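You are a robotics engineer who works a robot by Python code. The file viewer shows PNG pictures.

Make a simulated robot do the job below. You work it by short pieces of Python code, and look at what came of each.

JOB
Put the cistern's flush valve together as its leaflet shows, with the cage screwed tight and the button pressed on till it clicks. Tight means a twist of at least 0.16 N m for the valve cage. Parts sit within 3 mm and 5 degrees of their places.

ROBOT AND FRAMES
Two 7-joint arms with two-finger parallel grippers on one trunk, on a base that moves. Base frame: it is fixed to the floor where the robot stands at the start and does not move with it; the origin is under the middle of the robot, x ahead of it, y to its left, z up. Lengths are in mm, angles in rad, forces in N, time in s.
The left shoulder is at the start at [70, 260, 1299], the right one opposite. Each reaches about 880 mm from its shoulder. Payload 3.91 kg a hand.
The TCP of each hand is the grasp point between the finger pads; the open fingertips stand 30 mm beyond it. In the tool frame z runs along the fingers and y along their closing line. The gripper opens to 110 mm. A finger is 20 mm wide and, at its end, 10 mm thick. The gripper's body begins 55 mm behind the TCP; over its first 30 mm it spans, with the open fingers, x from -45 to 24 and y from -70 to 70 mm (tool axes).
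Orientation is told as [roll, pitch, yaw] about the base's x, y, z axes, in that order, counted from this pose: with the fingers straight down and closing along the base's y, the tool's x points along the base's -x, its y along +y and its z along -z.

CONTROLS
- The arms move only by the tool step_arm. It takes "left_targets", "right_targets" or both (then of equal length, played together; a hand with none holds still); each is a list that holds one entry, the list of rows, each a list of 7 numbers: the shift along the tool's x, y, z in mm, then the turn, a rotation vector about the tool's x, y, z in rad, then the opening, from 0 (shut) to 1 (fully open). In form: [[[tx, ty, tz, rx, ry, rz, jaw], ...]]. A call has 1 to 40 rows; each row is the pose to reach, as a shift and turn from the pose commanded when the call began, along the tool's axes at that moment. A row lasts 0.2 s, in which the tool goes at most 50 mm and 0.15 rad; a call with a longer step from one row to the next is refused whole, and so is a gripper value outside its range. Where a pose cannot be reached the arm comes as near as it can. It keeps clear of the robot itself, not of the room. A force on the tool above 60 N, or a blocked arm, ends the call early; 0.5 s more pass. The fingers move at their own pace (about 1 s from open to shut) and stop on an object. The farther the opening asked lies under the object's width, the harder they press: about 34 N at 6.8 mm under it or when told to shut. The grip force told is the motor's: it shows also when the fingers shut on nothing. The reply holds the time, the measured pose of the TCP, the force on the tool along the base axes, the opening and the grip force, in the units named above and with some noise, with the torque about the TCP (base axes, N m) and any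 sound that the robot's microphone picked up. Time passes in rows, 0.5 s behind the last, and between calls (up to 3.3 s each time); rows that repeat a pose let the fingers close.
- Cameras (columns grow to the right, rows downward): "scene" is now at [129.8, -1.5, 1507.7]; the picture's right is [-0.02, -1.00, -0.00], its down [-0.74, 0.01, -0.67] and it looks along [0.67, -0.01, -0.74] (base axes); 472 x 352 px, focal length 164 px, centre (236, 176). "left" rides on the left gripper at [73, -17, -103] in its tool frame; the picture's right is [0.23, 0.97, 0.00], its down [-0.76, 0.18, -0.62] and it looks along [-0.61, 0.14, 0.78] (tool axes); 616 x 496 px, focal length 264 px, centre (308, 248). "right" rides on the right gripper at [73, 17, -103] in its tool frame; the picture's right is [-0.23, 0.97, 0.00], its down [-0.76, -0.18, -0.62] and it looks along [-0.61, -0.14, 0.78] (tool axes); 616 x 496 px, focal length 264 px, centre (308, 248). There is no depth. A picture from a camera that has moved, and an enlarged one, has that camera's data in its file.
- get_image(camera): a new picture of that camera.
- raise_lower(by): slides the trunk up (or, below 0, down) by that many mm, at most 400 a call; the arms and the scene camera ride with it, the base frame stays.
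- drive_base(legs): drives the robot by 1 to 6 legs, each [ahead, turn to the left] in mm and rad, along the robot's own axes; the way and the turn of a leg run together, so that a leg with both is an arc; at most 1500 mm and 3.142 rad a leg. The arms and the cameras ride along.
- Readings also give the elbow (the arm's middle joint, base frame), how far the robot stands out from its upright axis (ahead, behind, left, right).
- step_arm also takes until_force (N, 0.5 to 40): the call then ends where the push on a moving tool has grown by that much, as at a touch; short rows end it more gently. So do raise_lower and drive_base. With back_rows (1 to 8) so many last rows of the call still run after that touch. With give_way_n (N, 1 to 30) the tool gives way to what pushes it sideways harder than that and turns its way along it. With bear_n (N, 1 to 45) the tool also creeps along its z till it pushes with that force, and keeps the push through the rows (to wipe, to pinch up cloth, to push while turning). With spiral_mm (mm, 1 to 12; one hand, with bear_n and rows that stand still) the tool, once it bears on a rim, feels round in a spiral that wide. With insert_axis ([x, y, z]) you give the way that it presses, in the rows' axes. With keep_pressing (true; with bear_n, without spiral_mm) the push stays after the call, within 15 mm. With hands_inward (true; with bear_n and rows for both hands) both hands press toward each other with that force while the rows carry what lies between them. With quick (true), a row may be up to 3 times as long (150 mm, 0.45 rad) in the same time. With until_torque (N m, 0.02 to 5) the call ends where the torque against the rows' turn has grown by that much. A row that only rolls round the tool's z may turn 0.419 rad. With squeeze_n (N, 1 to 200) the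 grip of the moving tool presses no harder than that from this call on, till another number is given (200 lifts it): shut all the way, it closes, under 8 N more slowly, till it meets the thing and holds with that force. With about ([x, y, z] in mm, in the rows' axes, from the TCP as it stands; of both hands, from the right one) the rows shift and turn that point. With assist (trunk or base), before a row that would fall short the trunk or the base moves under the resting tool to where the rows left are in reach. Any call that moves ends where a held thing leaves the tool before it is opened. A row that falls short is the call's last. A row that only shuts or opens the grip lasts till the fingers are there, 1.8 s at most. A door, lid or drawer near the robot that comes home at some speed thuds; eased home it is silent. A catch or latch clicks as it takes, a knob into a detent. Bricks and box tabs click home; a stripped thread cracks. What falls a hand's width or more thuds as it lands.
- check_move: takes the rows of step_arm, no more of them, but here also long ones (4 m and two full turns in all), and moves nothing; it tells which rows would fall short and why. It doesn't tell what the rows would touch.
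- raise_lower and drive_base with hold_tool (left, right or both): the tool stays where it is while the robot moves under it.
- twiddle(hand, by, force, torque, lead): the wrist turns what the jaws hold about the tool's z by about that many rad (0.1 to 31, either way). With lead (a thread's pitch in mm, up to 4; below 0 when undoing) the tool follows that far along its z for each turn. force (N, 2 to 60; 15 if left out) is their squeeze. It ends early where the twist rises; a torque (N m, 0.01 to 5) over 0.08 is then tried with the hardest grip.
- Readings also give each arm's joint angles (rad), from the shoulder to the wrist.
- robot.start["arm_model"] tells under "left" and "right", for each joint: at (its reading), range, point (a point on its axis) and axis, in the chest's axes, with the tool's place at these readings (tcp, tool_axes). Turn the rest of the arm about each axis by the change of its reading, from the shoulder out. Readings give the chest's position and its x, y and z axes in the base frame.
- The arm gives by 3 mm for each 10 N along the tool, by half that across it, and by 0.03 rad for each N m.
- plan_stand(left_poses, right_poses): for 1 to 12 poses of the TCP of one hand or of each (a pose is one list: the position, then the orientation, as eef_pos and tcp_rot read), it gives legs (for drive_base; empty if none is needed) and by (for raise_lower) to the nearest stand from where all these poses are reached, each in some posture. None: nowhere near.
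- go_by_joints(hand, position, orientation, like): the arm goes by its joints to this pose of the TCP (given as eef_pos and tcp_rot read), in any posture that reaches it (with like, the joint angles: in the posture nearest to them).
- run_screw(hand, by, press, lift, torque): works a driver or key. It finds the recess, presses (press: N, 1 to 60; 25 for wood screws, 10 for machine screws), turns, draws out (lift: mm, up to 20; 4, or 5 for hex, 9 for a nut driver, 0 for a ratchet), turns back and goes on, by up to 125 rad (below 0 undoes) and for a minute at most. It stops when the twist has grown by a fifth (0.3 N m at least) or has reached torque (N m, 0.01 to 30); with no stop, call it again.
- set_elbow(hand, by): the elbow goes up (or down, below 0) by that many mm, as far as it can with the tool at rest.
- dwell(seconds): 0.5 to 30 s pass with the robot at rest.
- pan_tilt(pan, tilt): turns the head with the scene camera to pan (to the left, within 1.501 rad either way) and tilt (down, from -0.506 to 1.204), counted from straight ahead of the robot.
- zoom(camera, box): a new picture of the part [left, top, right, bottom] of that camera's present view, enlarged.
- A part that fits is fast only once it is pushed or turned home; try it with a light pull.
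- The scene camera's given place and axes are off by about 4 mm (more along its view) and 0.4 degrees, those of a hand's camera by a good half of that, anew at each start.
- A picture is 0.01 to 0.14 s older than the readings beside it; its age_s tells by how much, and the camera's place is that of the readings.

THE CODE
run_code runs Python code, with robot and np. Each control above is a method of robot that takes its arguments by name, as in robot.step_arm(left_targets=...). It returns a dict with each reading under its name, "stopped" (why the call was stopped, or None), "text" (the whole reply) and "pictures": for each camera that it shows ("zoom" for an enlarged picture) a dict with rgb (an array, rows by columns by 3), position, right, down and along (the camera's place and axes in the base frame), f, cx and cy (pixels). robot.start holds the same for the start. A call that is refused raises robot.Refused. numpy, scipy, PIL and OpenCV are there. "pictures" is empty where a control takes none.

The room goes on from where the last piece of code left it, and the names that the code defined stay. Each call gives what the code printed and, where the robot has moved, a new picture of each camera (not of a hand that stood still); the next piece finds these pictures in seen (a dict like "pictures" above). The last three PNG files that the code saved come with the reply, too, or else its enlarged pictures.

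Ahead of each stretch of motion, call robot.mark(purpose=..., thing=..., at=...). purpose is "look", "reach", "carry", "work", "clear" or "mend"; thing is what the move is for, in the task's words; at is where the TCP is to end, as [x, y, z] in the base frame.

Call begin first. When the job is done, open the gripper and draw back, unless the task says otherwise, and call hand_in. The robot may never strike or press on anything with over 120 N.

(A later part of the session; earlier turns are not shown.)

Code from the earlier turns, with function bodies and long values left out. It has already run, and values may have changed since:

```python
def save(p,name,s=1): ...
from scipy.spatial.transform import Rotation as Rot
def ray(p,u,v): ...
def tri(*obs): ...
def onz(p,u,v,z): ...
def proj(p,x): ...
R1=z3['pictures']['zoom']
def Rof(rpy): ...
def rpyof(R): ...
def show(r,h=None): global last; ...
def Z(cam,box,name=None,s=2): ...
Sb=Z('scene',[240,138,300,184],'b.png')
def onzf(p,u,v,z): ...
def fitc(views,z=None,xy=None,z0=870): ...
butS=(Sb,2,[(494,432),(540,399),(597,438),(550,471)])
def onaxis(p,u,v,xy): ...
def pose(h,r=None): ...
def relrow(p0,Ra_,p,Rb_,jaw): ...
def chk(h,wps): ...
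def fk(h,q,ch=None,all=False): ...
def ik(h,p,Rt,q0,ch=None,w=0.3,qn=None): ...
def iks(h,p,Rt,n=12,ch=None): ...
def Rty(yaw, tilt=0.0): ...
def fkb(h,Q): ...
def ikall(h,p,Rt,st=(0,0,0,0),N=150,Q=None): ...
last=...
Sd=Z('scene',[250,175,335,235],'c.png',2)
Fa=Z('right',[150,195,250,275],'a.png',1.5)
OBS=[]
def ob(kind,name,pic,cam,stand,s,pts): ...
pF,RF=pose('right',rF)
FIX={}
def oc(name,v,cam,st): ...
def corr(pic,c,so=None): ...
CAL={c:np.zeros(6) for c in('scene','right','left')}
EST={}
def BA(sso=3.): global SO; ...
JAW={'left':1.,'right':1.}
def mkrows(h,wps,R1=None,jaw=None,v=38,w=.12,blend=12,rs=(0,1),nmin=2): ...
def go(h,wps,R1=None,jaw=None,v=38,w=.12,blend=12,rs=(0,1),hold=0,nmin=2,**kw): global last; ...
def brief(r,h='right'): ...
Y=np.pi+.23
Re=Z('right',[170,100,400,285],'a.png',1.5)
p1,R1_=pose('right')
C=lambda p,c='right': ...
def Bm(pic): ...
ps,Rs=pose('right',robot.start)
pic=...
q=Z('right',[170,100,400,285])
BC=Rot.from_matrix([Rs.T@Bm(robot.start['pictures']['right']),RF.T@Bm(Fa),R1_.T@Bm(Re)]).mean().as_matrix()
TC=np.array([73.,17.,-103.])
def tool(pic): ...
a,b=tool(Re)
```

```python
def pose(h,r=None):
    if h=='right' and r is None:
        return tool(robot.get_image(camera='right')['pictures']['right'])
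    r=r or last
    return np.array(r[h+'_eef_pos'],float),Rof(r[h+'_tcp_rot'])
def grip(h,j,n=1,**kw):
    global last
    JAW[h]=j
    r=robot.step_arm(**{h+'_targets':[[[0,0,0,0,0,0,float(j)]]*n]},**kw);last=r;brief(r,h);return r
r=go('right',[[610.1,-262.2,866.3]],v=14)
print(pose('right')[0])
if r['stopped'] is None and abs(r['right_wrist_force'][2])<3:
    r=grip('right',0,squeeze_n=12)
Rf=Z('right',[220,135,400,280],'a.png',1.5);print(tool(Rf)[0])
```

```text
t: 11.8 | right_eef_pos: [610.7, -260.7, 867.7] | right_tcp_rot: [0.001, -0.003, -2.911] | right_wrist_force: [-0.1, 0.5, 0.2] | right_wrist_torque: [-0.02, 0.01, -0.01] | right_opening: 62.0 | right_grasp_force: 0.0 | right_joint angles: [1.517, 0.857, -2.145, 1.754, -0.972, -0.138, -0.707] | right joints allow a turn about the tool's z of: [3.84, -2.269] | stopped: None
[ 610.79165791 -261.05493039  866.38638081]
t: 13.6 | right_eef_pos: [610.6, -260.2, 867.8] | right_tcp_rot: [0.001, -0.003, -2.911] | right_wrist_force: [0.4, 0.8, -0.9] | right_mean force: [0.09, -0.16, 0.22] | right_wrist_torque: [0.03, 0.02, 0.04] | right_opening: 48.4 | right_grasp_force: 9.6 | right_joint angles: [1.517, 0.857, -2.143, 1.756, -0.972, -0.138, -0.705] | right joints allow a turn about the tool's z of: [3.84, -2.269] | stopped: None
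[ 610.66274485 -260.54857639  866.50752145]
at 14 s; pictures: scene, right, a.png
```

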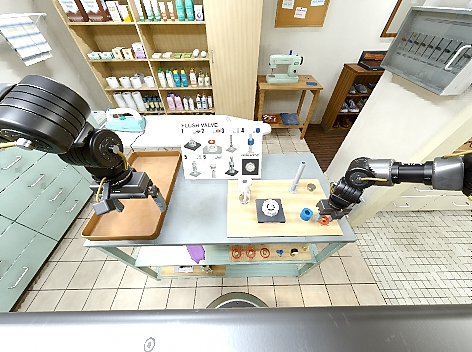

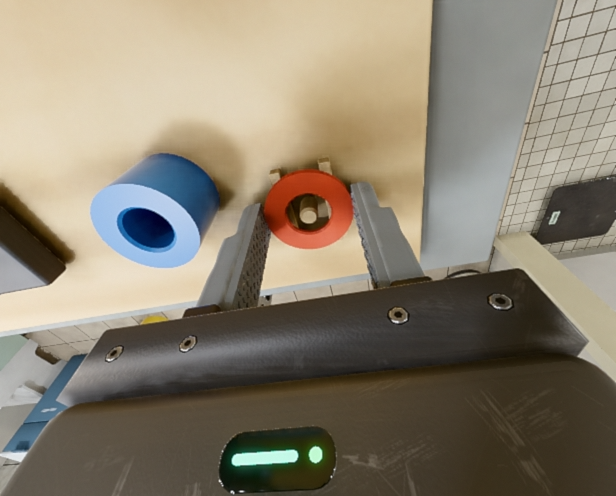

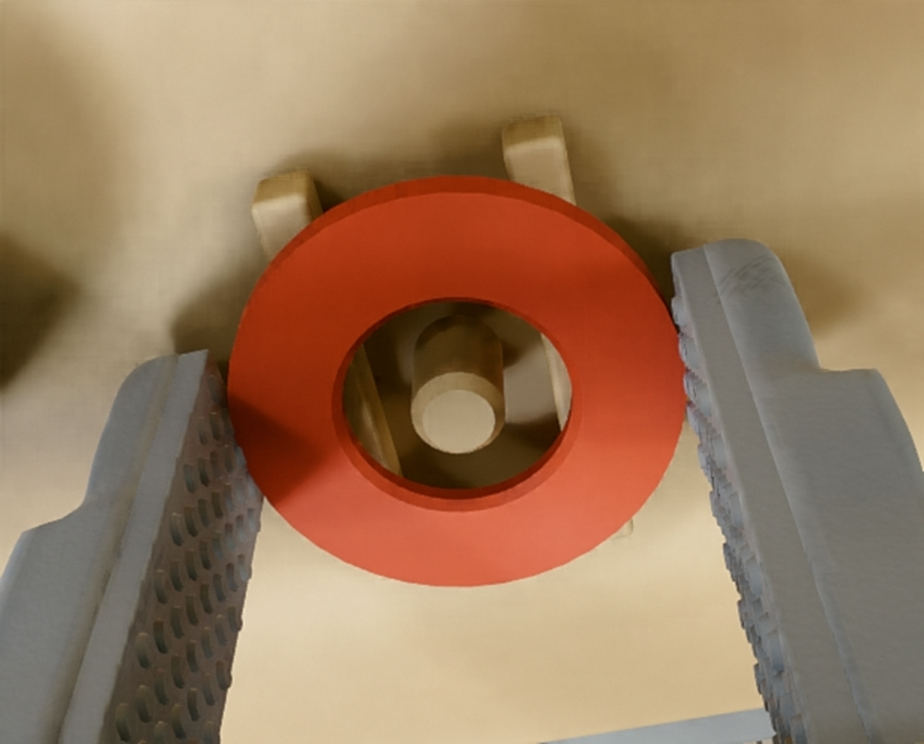

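```python
robot.mark(purpose='carry',thing='red seal ring',at=[607,-28,913])
r=go('right',[[610.6,-260.6,935],[609,-170,982],[606.7,-27.7,972]],blend=15)
Rg=Z('right',[220,115,400,260],'a.png',1.5);print(tool(Rg)[0])
Sg=Z('scene',[245,175,305,225],'b.png',2)
```

```text
t: 16.6 | right_eef_pos: [605.3, -28.8, 973.8] | right_tcp_rot: [-0.001, -0.006, -2.912] | right_wrist_force: [0.6, 0.1, -0.4] | right_wrist_torque: [0.02, 0.03, -0.02] | right_opening: 48.4 | right_grasp_force: 10.3 | right_joint angles: [1.686, 0.344, -1.988, 1.751, -1.18, 0.045, -0.18] | right joints allow a turn about the tool's z of: [3.142, -2.967] | stopped: None
[606.09174952 -29.058247   974.30674599]
at 17 s; pictures: scene, right, a.png, b.png
```

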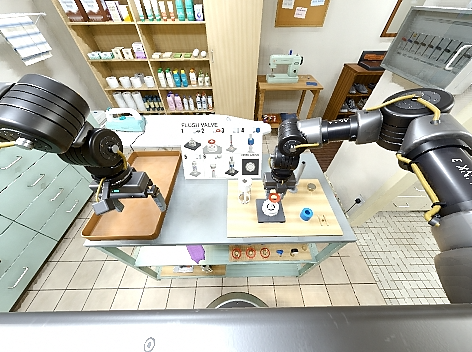

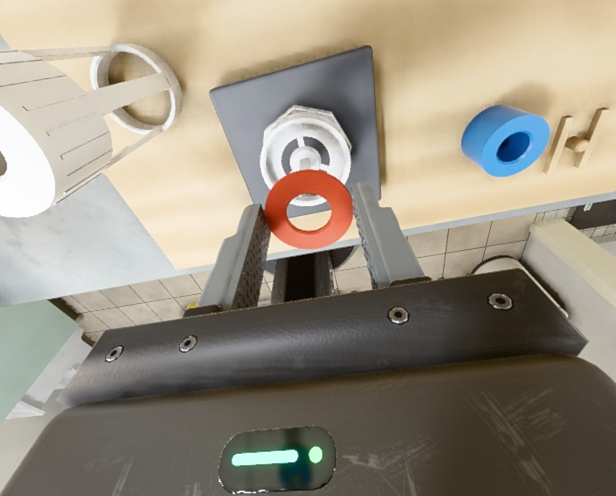

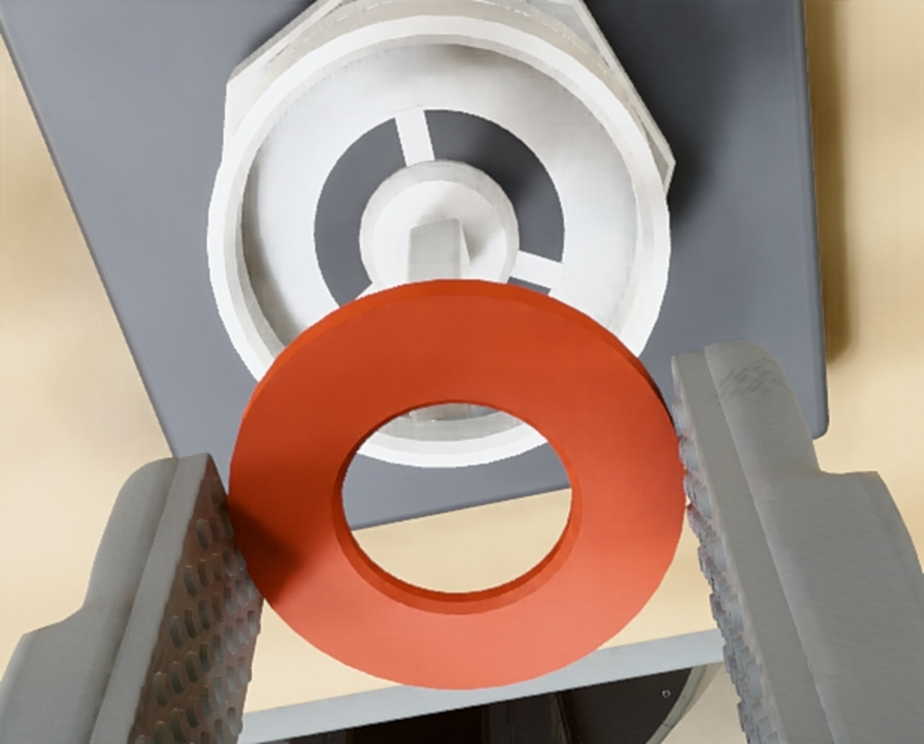

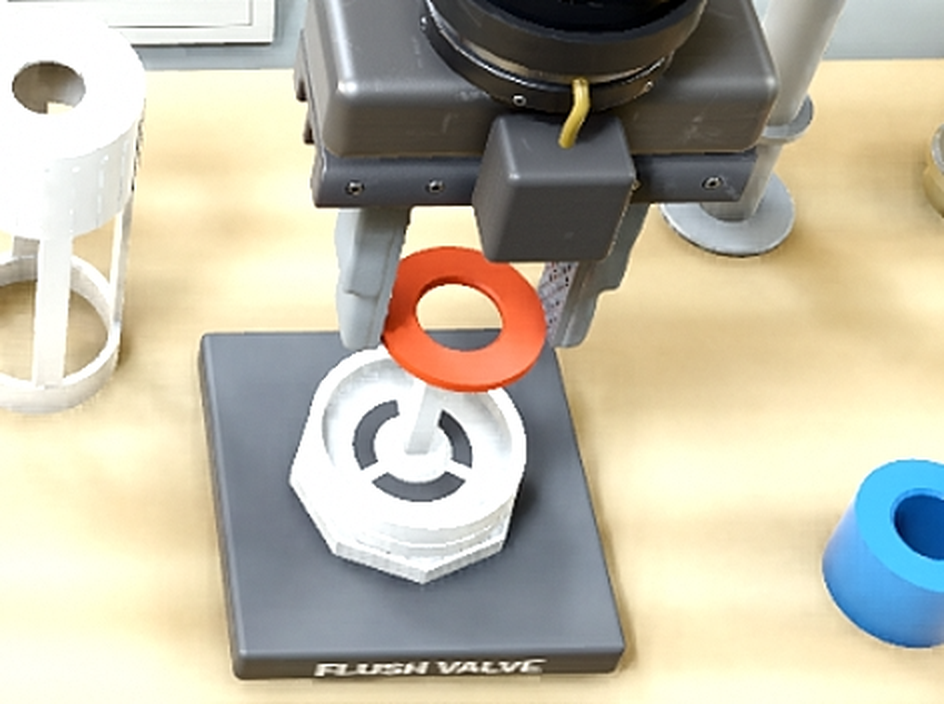

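```python
rimG=(Rg,1.5,[(207,240),(440,16),(670,235),(440,468),(240,360),(645,340),(275,82),(603,80)])
oc('rim',rimG,'right',1)
sealG=(Rg,1.5,[(229,495),(460,297),(686,492),(458,690),(270,610),(645,612)])
oc('held',sealG,'right',1)
oc('held',(Sg,2,[(385,305),(450,247),(546,325),(475,385)]),'scene',1)
ob('p','peg',Rf,'right',1,1.5,(458,421))
BA()
def cv_(v,c='right'): return (C(v[0],c),v[1],v[2])
print('rim',fitc([cv_(rimG)],z=EST['rim'][2]))
a,b=tool(Rg)
print('held',fitc([cv_(sealG)],z=a[2]-24.3),a)
print('hole',fitc([cv_((Rg,1.5,[(314,232),(450,109),(565,230),(350,146),(530,147)]))],z=872))
print('hub',fitc([cv_((Rg,1.5,[(360,238),(440,160),(519,238),(382,182),(497,183)]))],z=872))
Rh=Z('right',[0,30,200,230],'a.png',1.5)
Ri=Z('right',[450,90,570,190],'b.png',1.5)
```

```text
res f4 right 1 [-0.2  0.9]
  res f2 scene 1 [1.4 0.3]
  res rim scene 0 [0.3 1.  0.8 0.6 0.4 1.4 0.5]
  res rim right 0 [-0.  -0.4 -0.5  0.1  0.4 -0.5 -0.2 -1. ]
  res rim left 0 [-0.4  0.   1.3  1.4  1. ]
  res rim scene 1 [1.1 0.7 0.3 1.  1.7]
  res red scene 1 [ 0.8  0.4  0.5 -0.3]
  res pin scene 0 [-0.2  1.2]
  res pfr scene 0 [-0.9 -0.4]
  res pfr scene 1 [-0.5 -1. ]
  res pfl right 0 [-0.1 -1. ]
  res pfl scene 1 [ 1.  -1.2]
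  res held scene 1 [-1.7 -0.2 -0.6  0.1]
  res peg right 1 [0.9 0.3]
scene [-4.3  5.  -2.9] [ 0.11 -0.31 -0.11]
right [-0.3 -3.   3.1] [-0.02  0.11 -0.53]
left [-1.3 -0.9  1.4] [0.36 0.05 0.05]
SO [-6.830e-02 -7.397e-01 -1.000e-04]
rim [605.2 -26.7 880.6  33.6] [0.3 0.2 0.4 0.1]
red [ 610.1 -262.1  841.7   24.4] [0.2 0.2 0.5 0.1]
blue [ 615.6 -187.3  866.8   23.5] [0.2 0.2 0.4 0.1]
bluebot [ 615.6 -187.3  831.8   23.6] [0.3 0.2 0.9 0.3]
pin [605.7 -26.2 919.5] [0.5 0.4 0.6]
peg [ 610.2 -261.8  844.3] [0.3 0.2 0.5]
pfr [561.8 -96.9 850. ] [0.3 0.3 0.6]
pfl [535.3  17.4 848.9] [0.6 0.5 0.7]
held [604.6 -29.4 948.3  24.4] [0.3 0.2 0.5 0.2]
rim (array([605.1, -26.5, 880.6,  33.6]), 0.21)
held (array([605.7, -29.4, 950. ,  24.1]), 0.18) [606.09174952 -29.058247   974.30674599]
hole (array([605.7, -26.7, 872. ,  18.9]), 0.04)
hub (array([92563.5,   900. ,   872. , 91956.6]), 4.73)
at 17 s; pictures: a.png, b.png
```

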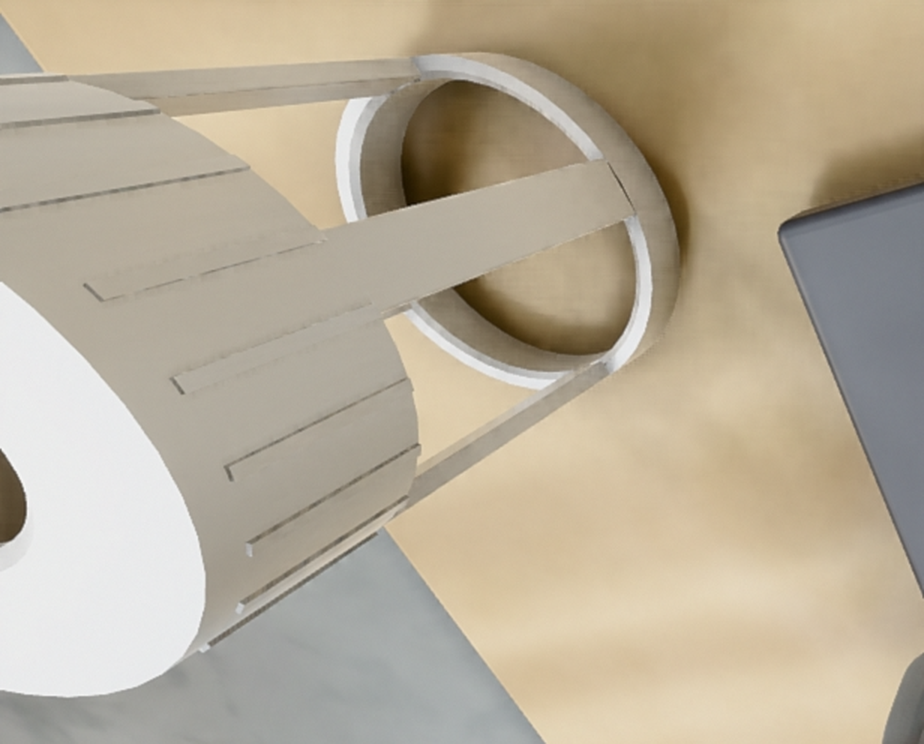

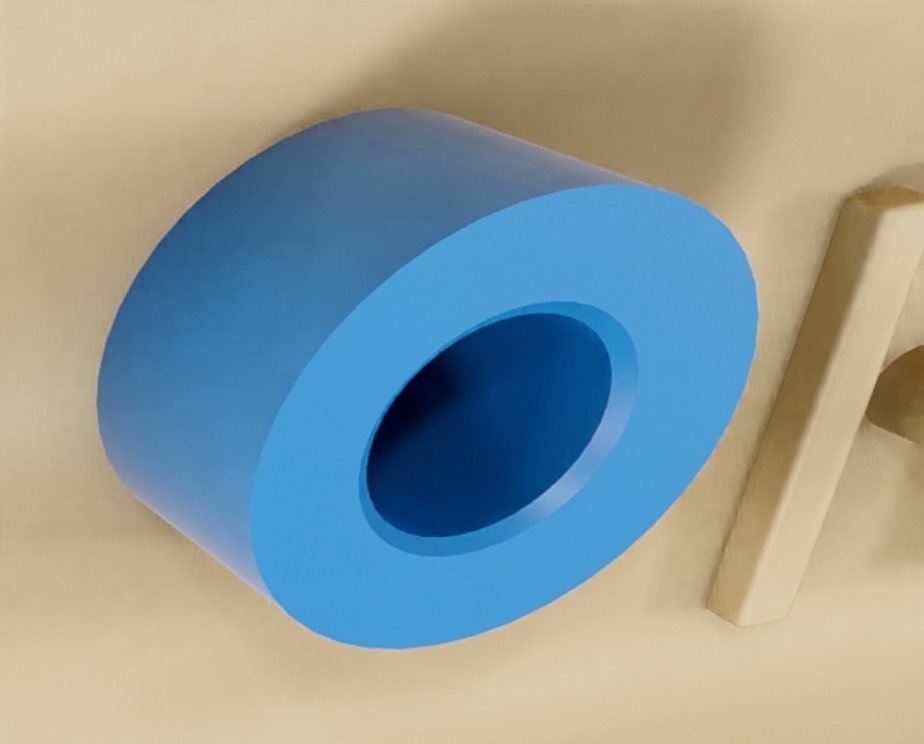

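```python
OBS[:]=[o for o in OBS if o[1]!='held']
r=go('right',[[606,-26.6,950],[606,-26.6,914]],v=16,blend=5)
Rj=Z('right',[220,125,400,270],'a.png',1.5);print(tool(Rj)[0])
Sj=Z('scene',[245,180,305,230],'b.png',2)
```

```text
t: 18.2 | right_eef_pos: [607.1, -24.7, 912.2] | right_tcp_rot: [-0.001, -0.006, -2.912] | right_wrist_force: [0.9, 0.6, -0.3] | right_wrist_torque: [0.0, 0.0, -0.01] | right_opening: 48.4 | right_grasp_force: 10.1 | right_joint angles: [1.566, 0.312, -2.028, 1.651, -1.115, -0.035, -0.241] | right joints allow a turn about the tool's z of: [3.316, -2.967] | stopped: None
[607.10074914 -25.28332362 911.40706738]
at 18 s; pictures: scene, right, a.png, b.png
```

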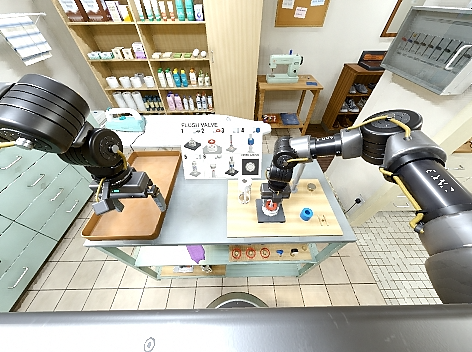

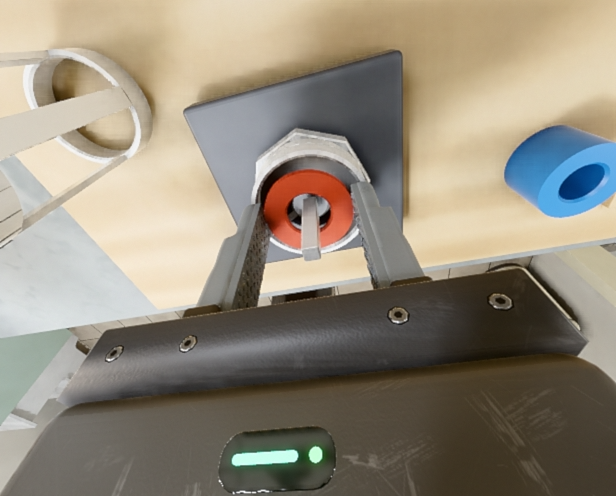

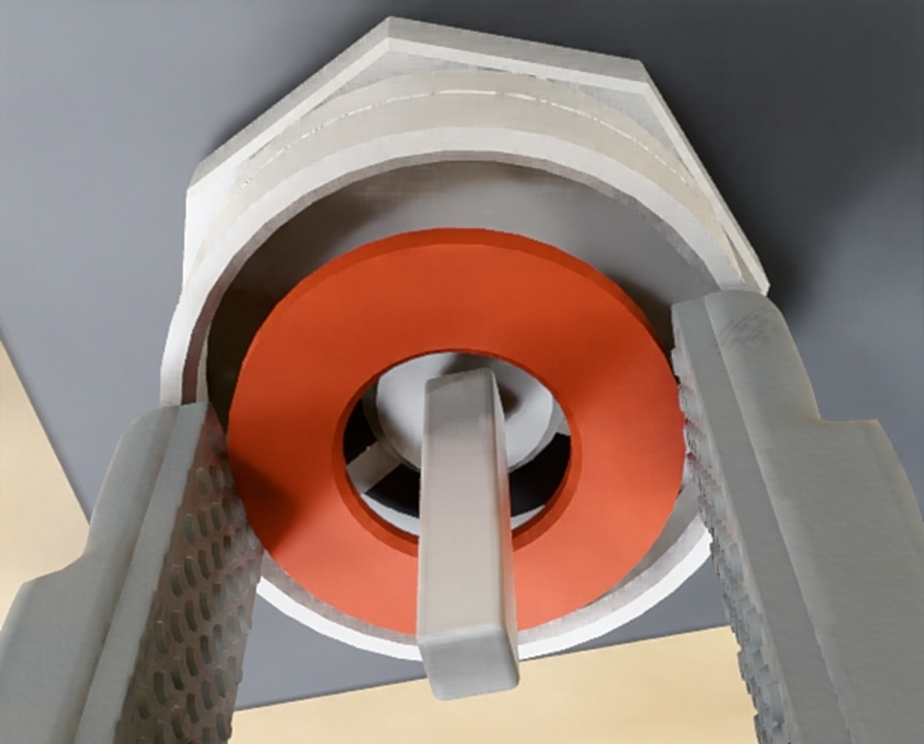

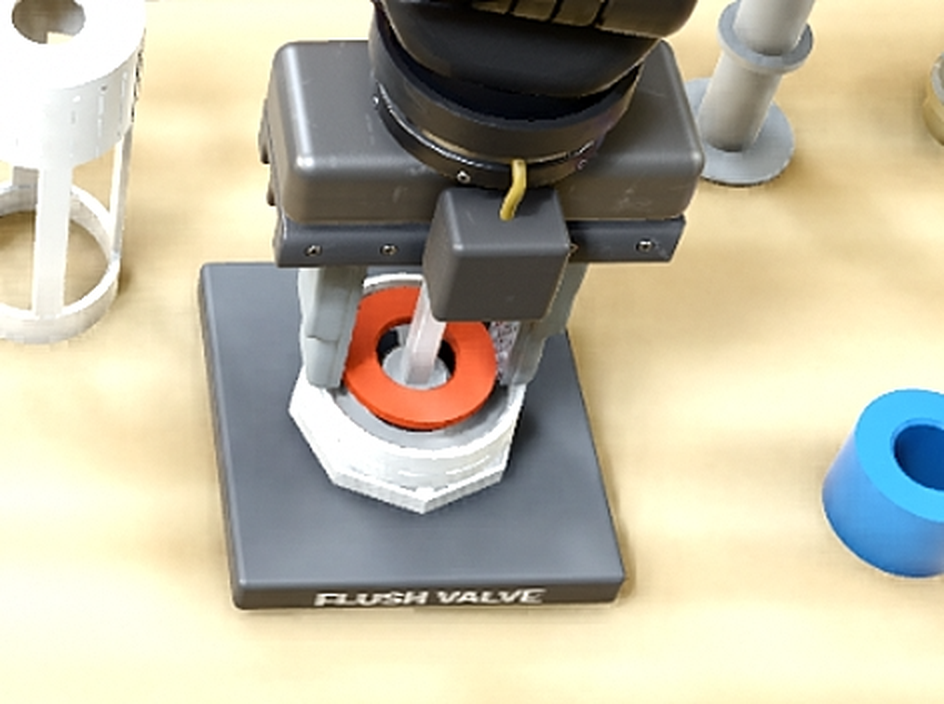

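```python
rimJ=(Rj,1.5,[(161,395),(180,305),(240,216),(340,151),(460,127),(580,149),(680,210),(735,280),(258,594),(330,637),(410,659),(530,657),(620,627),(705,562)])
oc('rim',rimJ,'right',1)
ob('p','pin',Rj,'right',1,1.5,(471,666))
oc('blue',(Ri,1.5,[(250,525),(390,649),(759,315),(620,184),(400,268),(600,568),(300,378),(700,465)]),'right',1)
oc('bluebot',(Ri,1.5,[(97,400),(130,290),(220,182),(390,108)]),'right',1)
BA()
a,b=tool(Rj)
print('rim',fitc([cv_(rimJ)],z=EST['rim'][2]))
sealJ=(Rj,1.5,[(228,442),(460,244),(686,440),(270,558),(645,560),(520,630),(400,631)])
for dz in (24,25,26): print('held',fitc([cv_(sealJ)],z=a[2]-dz),a)
```

```text
res f2 scene 1 [1.4 0.3]
  res rim scene 0 [0.3 1.  1.2 0.8 0.3 1.6 0.6]
  res rim left 0 [-0.   0.2  1.3  1.8  1.2]
  res rim scene 1 [1.2 0.6 0.6 0.9 1.7]
  res red scene 1 [ 0.8  0.3  0.5 -0.4]
  res pin scene 0 [-0.1  1.2]
  res pfr scene 0 [-1.1 -0.5]
  res pfr scene 1 [-0.7 -1.2]
  res pfl scene 0 [-0.7 -0.9]
  res pfl right 0 [-0.2 -1.2]
  res pfl scene 1 [ 0.9 -1.3]
  res g2 right 1 [0.8 0.4]
  res rim right 1 [-0.1 -0.8  0.4  1.2  0.7  0.4 -0.8 -0. ]
  res peg right 1 [1.  0.1]
  res rim right 1 [-0.2 -0.1  0.1  0.3  0.3 -0.  -0.3 -0.5 -0.5 -0.6 -0.9 -0.8 -0.6 -0.4]
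scene [-3.6  3.1 -3.3] [-0.02 -0.37 -0.02]
right [-0.3 -2.6  3.1] [ 0.11  0.08 -0.4 ]
left [-1.6 -0.8  1.6] [0.33 0.12 0.09]
SO [-2.2740e-01 -1.2655e+00  6.0000e-04]
rim [605.8 -26.4 879.9  33.5] [0.2 0.2 0.4 0.1]
red [ 610.  -262.2  841.1   24.5] [0.2 0.2 0.4 0.1]
blue [ 615.6 -187.2  866.3   23.4] [0.2 0.2 0.3 0.1]
bluebot [ 615.7 -187.2  831.4   23.8] [0.2 0.2 0.7 0.3]
pin [606.  -26.3 919.3] [0.4 0.3 0.5]
peg [ 610.1 -261.8  843.8] [0.3 0.2 0.5]
pfr [562.1 -96.6 849.4] [0.3 0.3 0.6]
pfl [535.4  17.7 848.7] [0.6 0.4 0.7]
rim (array([606.2, -26.3, 879.9,  33.2]), 0.16)
held (array([607.2, -25.6, 887.4,  24. ]), 0.23) [607.10074914 -25.28332362 911.40706738]
held (array([606.6, -25.6, 886.4,  24.2]), 0.23) [607.10074914 -25.28332362 911.40706738]
held (array([606. , -25.6, 885.4,  24.4]), 0.23) [607.10074914 -25.28332362 911.40706738]
at 18 s; pictures: none, as the robot has not moved
```

```python
robot.mark(purpose='clear',thing='red seal ring',at=[607,-26,912])
r=grip('right',58/110)
Rk=Z('right',[220,125,400,270],'a.png',1.5)
ZB=831.3
tf=fitc([cv_((Sb,2,[(240,520),(310,570),(372,527),(265,484),(265,557),(355,557)]),'scene')],z=ZB+3);print('tube foot',tf)
tf=fitc([cv_((Sd,2,[(421,168),(482,219),(530,185),(450,138),(440,203)]),'scene')],z=ZB+3);print('tube foot',tf)
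print(onz(C(R1),223,326,ZB+3))
print('top',onaxis(C(Sb,'scene'),366/2,112/2,tf[0][:2]))
St=Z('scene',[275,155,330,200],'b.png',2)
```

```text
t: 18.8 | right_eef_pos: [606.9, -24.8, 913.5] | right_tcp_rot: [-0.001, -0.006, -2.912] | right_wrist_force: [0.2, -0.2, 0.3] | right_mean force: [-0.13, 0.09, -0.23] | right_wrist_torque: [-0.05, -0.01, -0.03] | right_opening: 58.4 | right_grasp_force: 0.1 | right_joint angles: [1.567, 0.312, -2.026, 1.651, -1.117, -0.035, -0.241] | right joints allow a turn about the tool's z of: [3.316, -2.967] | stopped: None
tube foot (array([ 758.2, -132.9,  834.3,   24.1]), 0.17)
tube foot (array([ 758.6, -133.2,  834.3,   24.4]), 0.26)
[ 759.2 -133.8  834.3]
top [ 758.7 -133.  1021.4]
at 19 s; pictures: scene, right, a.png, b.png
```

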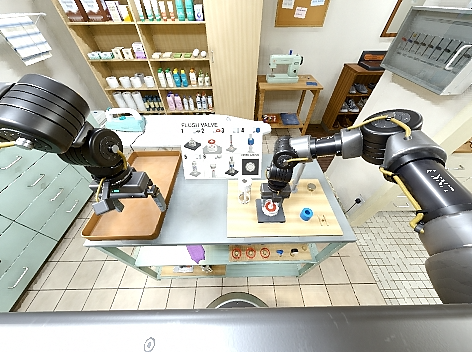

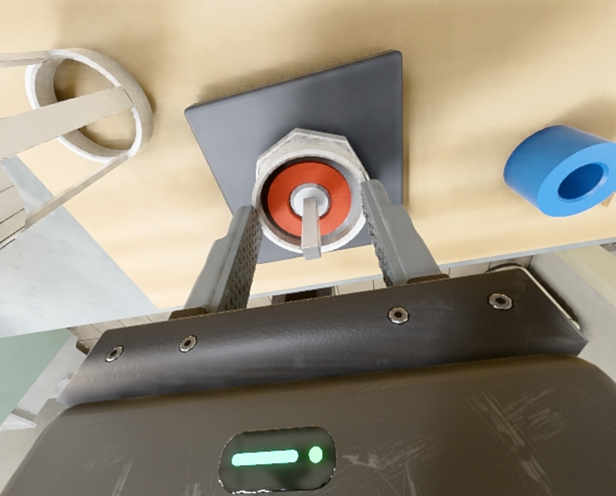

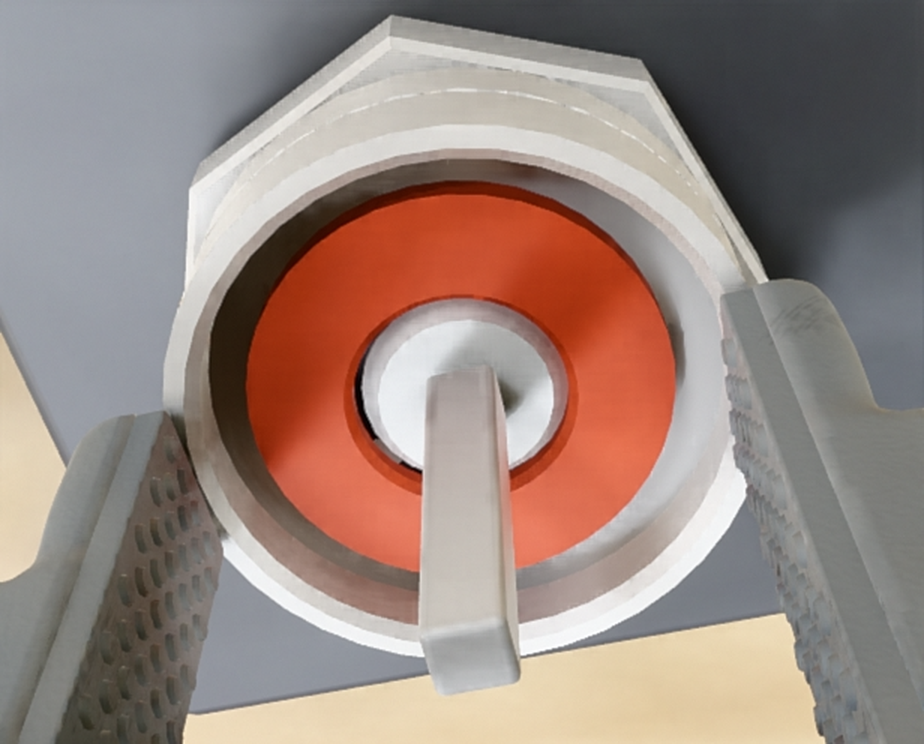

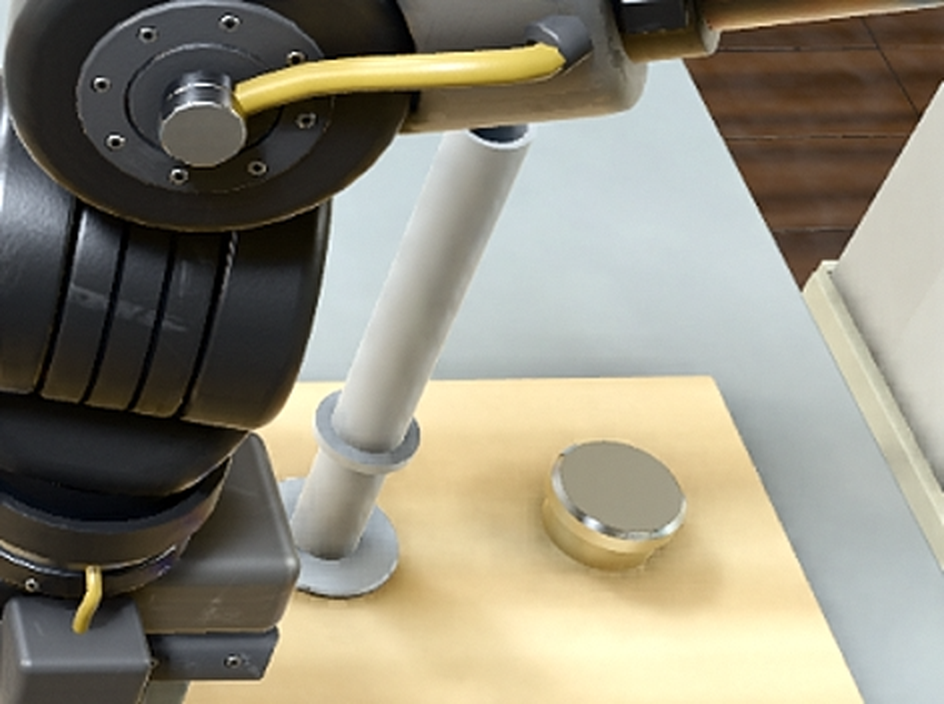

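```python
sealK=(Rk,1.5,[(246,385),(460,194),(677,380),(290,503),(635,497),(420,572),(517,568)])
print('seal',fitc([cv_(sealK)],z=875),fitc([cv_(sealK)],z=873))
robot.mark(purpose='reach',thing='overflow tube',at=[759,-133,1012])
r=go('right',[[607,-26,985],[680,-80,1080],[758.6,-133.2,1068]],jaw=45/110,blend=18)
Rl=Z('right',[230,70,390,230],'a.png',1.5);print(tool(Rl)[0])
Rm=Z('right',[340,50,440,130],'b.png',1.5)
```

```text
seal (array([606.7, -26.3, 875. ,  24.3]), 0.11) (array([605.6, -26.3, 873. ,  24.7]), 0.11)
t: 21.5 | right_eef_pos: [758.1, -134.0, 1069.1] | right_tcp_rot: [-0.004, 0.0, -2.913] | right_wrist_force: [-0.2, 0.1, 0.1] | right_wrist_torque: [-0.02, 0.02, 0.01] | right_opening: 45.3 | right_grasp_force: 0.0 | right_joint angles: [1.887, 0.412, -2.178, 1.237, -1.204, 0.428, -0.756] | right joints allow a turn about the tool's z of: [3.84, -2.443] | stopped: None
[ 758.2500247  -135.95291474 1070.22498089]
at 22 s; pictures: scene, right, a.png, b.png
```

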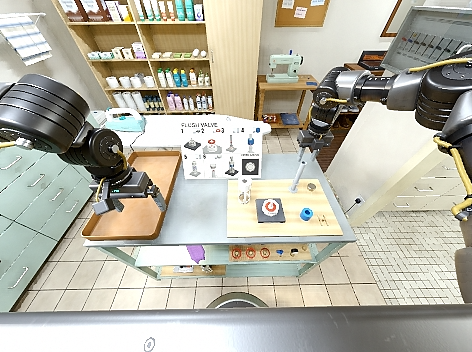

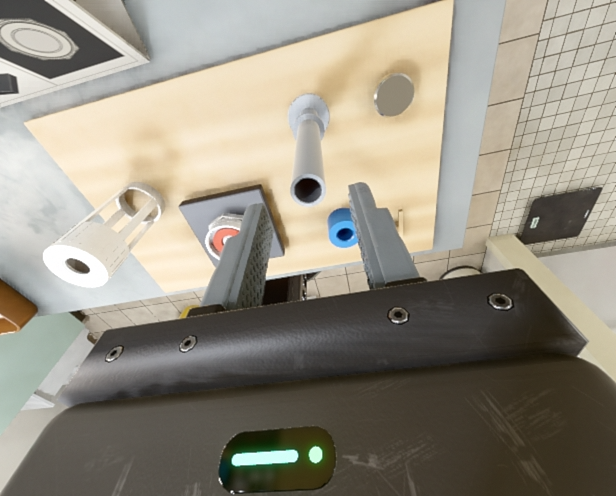

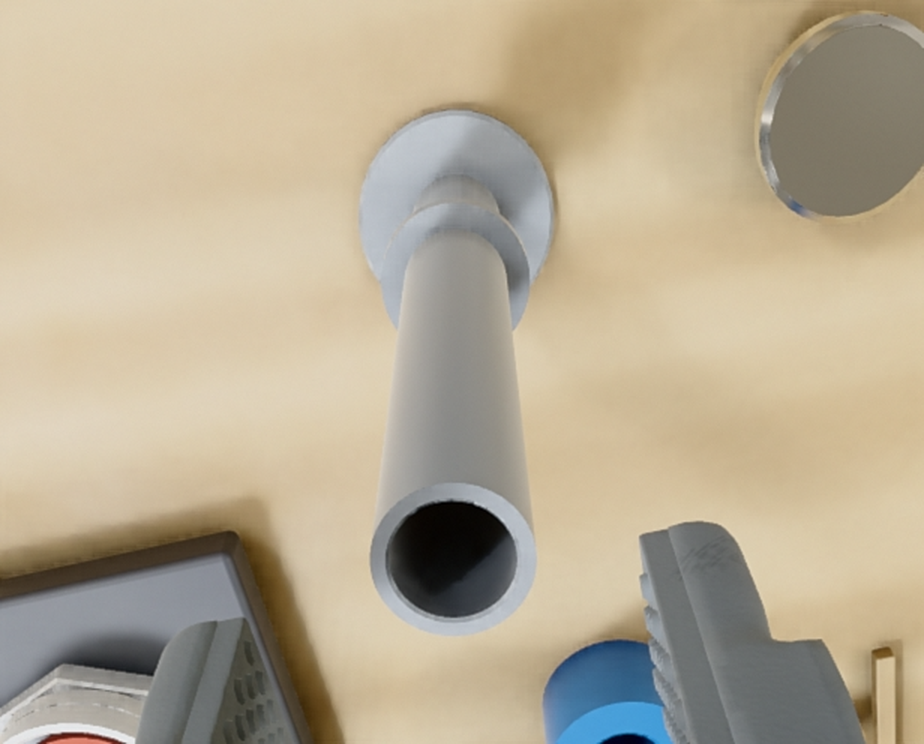

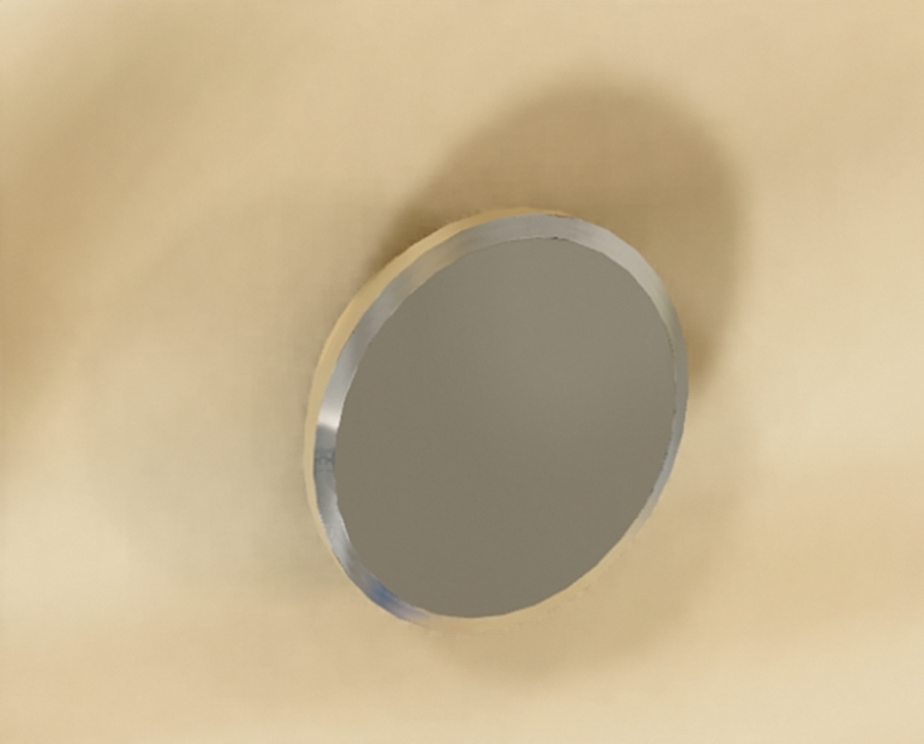

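```python
tfL=(Rl,1.5,[(361,215),(457,111),(554,215),(385,145),(530,145),(378,275),(535,278)])
ttL=(Rl,1.5,[(370,558),(453,483),(537,560),(455,636)])
tiL=(Rl,1.5,[(389,558),(453,501),(516,560),(453,618)])
tf=fitc([cv_(tfL)],z=ZB+3);print('foot',tf)
print('top',fitc([cv_(ttL)],xy=tf[0][:2],z0=1020),fitc([cv_(tiL)],xy=tf[0][:2],z0=1020),fitc([cv_(ttL)],z=1021.4))
print('collar',fitc([cv_((Rl,1.5,[(382,280),(456,203),(530,280),(403,226),(510,226),(397,328),(514,328)]))],xy=tf[0][:2],z0=890))
butM=(Rm,1.5,[(334,465),(545,237),(676,385),(470,617),(400,302),(610,555),(368,572),(640,282)])
print('button',fitc([cv_(butM),cv_(butS,'scene')],z0=850))
Rn=Z('right',[30,175,180,295],'a.png',1.5)
Sn=Z('scene',[225,168,285,213],'b.png',2)
Sbt=Z('scene',[296,174,328,198],'c.png',2)
```

```text
foot (array([ 761.3, -135. ,  834.3,   24.1]), 0.1)
top (array([ 761.3, -135. , 1023.4,   10.8]), 0.25) (array([ 761.3, -135. , 1023.1,    8.2]), 0.16) (array([ 760.3, -135.3, 1021.4,   10.9]), 0.01)
collar (array([ 761.3, -135. ,  891.7,   15.8]), 0.1)
button (array([ 785.7, -224.5,  851. ,   19.1]), 0.61)
at 22 s; pictures: a.png, b.png, c.png
```

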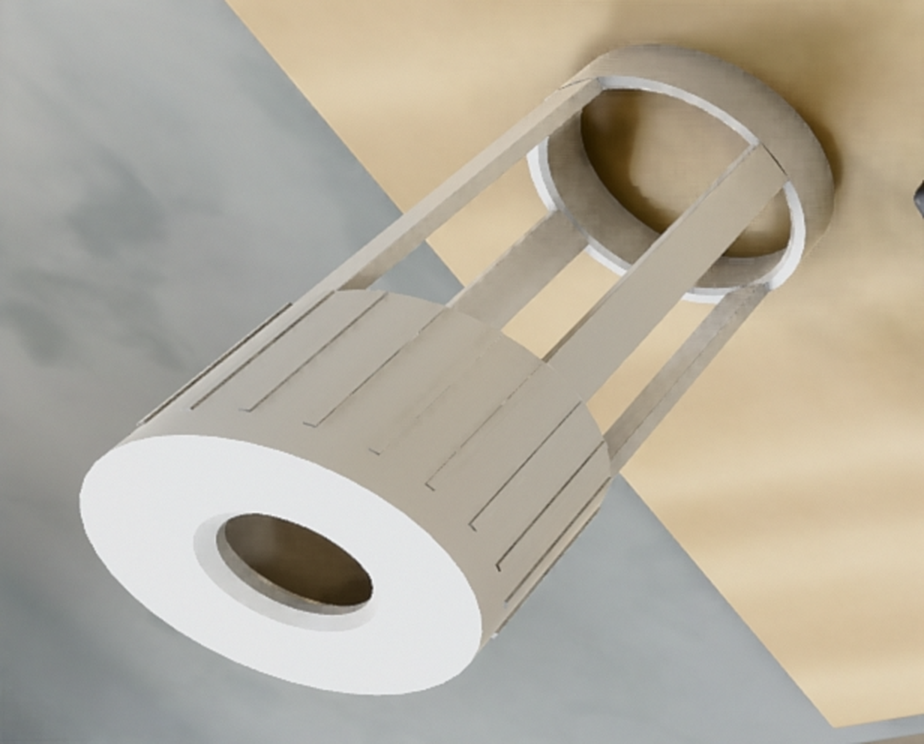

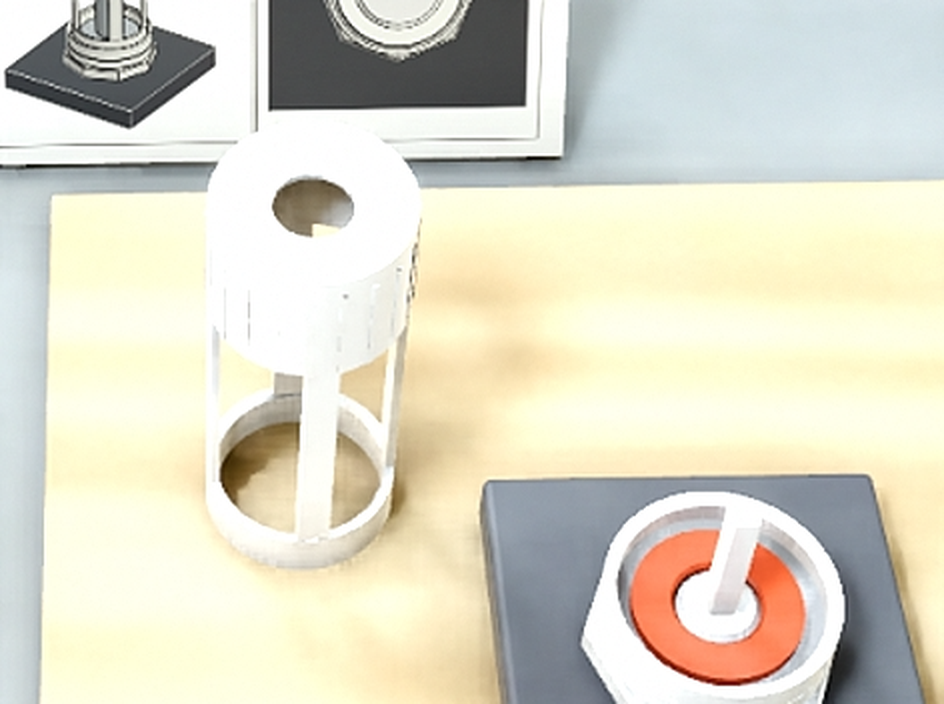

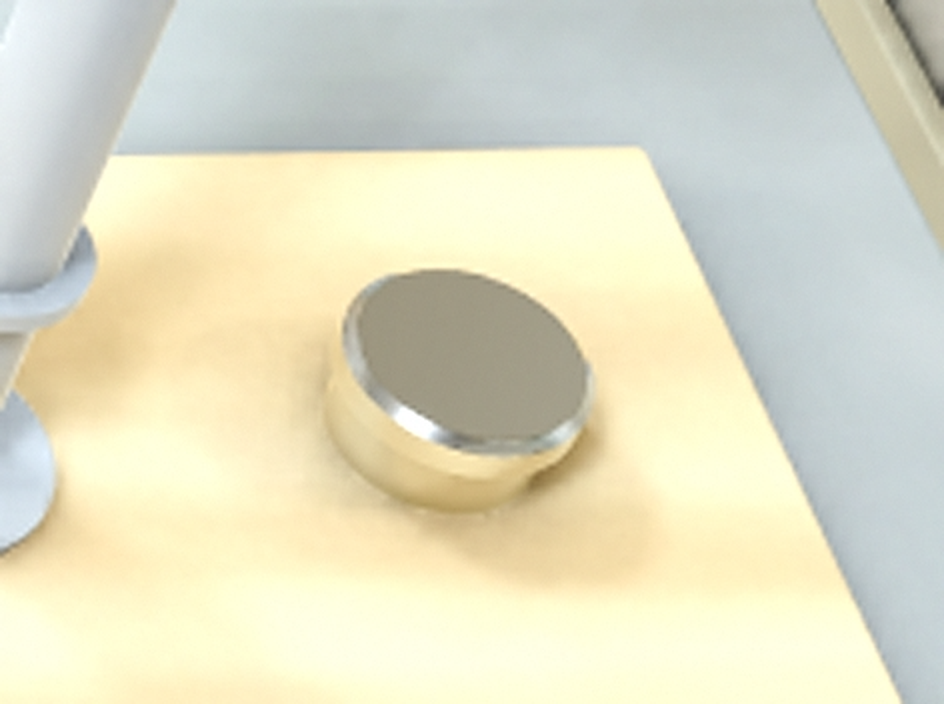

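```python
a,b=pose('right');print(a,rpyof(b))
CMD={'right':[a+[.3,2.0,-3.0],b]}
meas=lambda: tool(robot.get_image(camera='right')['pictures']['right'])
def pose(h,r=None):
    if h in CMD and r is None: return CMD[h][0].copy(),CMD[h][1].copy()
    r=r or last
    return np.array(r[h+'_eef_pos'],float),Rof(r[h+'_tcp_rot'])
def go(h,wps,R1=None,jaw=None,v=38,w=.12,blend=12,rs=(0,1),hold=0,nmin=2,**kw):
    global last
    rows=mkrows(h,wps,R1,jaw,v,w,blend,rs,nmin);rows+=[rows[-1]]*hold
    r=robot.step_arm(**{h+'_targets':[rows]},**kw);last=r;brief(r,h)
    JAW[h]=rows[-1][6]
    if h in CMD:
        a,b=meas();print('   cam-tool',a.round(1),rpyof(b).round(4))
        if r['stopped'] is None and 'bear_n' not in kw and 'give_way_n' not in kw and 'out of reach' not in r['text']:
            CMD[h]=[np.array(wps[-1],float),CMD[h][1] if R1 is None else R1]
        else: CMD[h]=[a,b]
    return r
r=go('right',[[760.5,-135.3,1045],[760.5,-135.3,1006]],Rty(Y),v=18,blend=5)
if r['stopped'] is None and np.abs(meas()[0][:2]-[760.5,-135.3]).max()<1.6:
    r=grip('right',0,squeeze_n=25)
Ro=Z('right',[215,80,405,320],'a.png',1.5);print(tool(Ro)[0])
```

```text
[ 758.2500247  -135.95291474 1070.22498089] [-3.52560809e-03  1.85989840e-03 -2.90945461e+00]
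t: 23.0 | right_eef_pos: [760.4, -134.4, 1006.8] | right_tcp_rot: [0.007, -0.002, -2.911] | right_wrist_force: [-0.4, -0.5, 0.3] | right_wrist_torque: [-0.02, -0.02, -0.01] | right_opening: 45.3 | right_grasp_force: 0.1 | right_joint angles: [1.77, 0.4, -2.187, 1.196, -1.131, 0.36, -0.754] | right joints allow a turn about the tool's z of: [3.84, -2.443] | stopped: None
   cam-tool [ 760.4 -134.2 1007.4] [ 6.6000e-03 -8.0000e-04 -2.9084e+00]
t: 24.7 | right_eef_pos: [759.3, -135.0, 1007.2] | right_tcp_rot: [0.002, -0.001, -2.911] | right_wrist_force: [-0.6, 0.2, -0.1] | right_mean force: [-0.17, -0.06, 0.27] | right_wrist_torque: [0.01, 0.02, -0.02] | right_opening: 20.8 | right_grasp_force: 20.4 | right_joint angles: [1.77, 0.403, -2.185, 1.194, -1.131, 0.363, -0.757] | right joints allow a turn about the tool's z of: [3.84, -2.443] | stopped: None
[ 759.66052746 -136.50518139 1007.86320179]
at 25 s; pictures: scene, right, a.png
```

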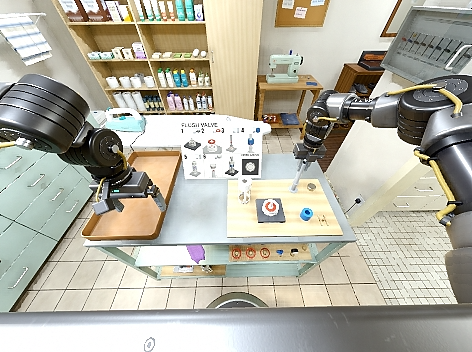

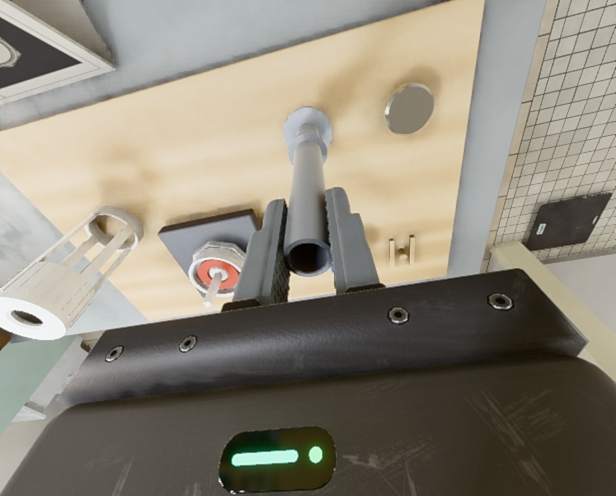

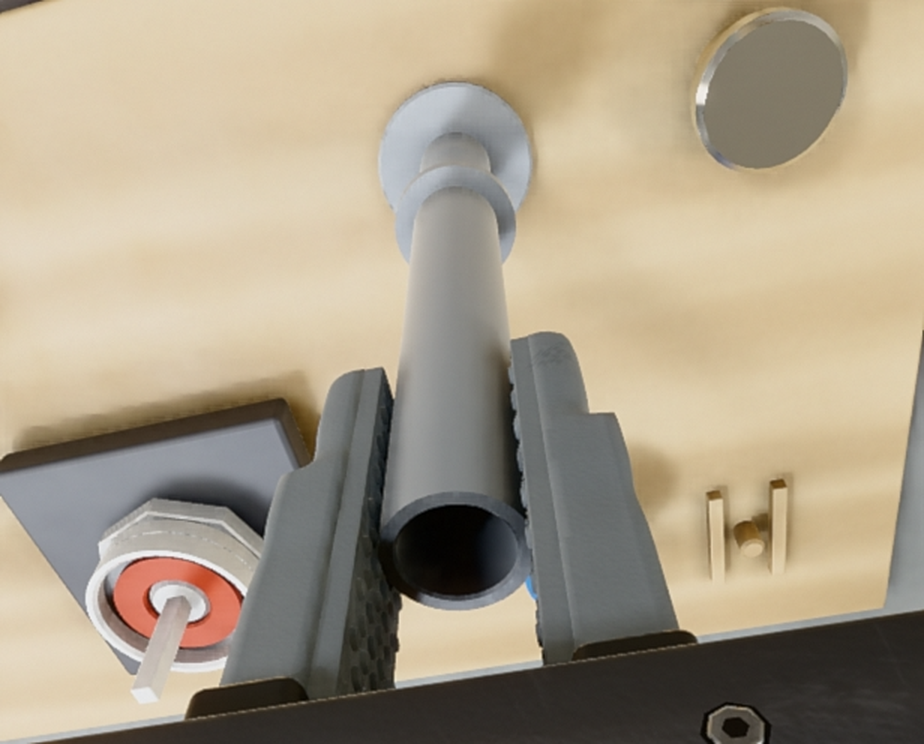

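```python
Rbt=Z('right',[360,68,460,148]);Rcg=Z('right',[0,195,170,345])
robot.mark(purpose='carry',thing='overflow tube',at=[606,-26,1051])
r=go('right',[[760,-135.5,1070],[690,-86,1118],[606,-26.3,1108]],v=34,blend=16)
Rp=Z('right',[255,85,365,175],'a.png',1.5);print(tool(Rp)[0])
Sp=Z('scene',[245,178,305,223],'b.png',2)
```

```text
t: 27.3 | right_eef_pos: [605.0, -25.0, 1110.8] | right_tcp_rot: [0.002, -0.001, -2.911] | right_wrist_force: [-0.4, 0.8, 0.0] | right_wrist_torque: [-0.01, 0.0, 0.05] | right_opening: 20.8 | right_grasp_force: 20.5 | right_joint angles: [1.984, 0.353, -1.951, 1.836, -1.248, 0.316, -0.113] | right joints allow a turn about the tool's z of: [3.142, -2.967] | stopped: None
   cam-tool [ 605.4  -27.  1109.2] [ 1.5000e-03 -8.0000e-04 -2.9084e+00]
[ 605.40458795  -26.99434906 1109.23183118]
at 27 s; pictures: scene, right, a.png, b.png
```

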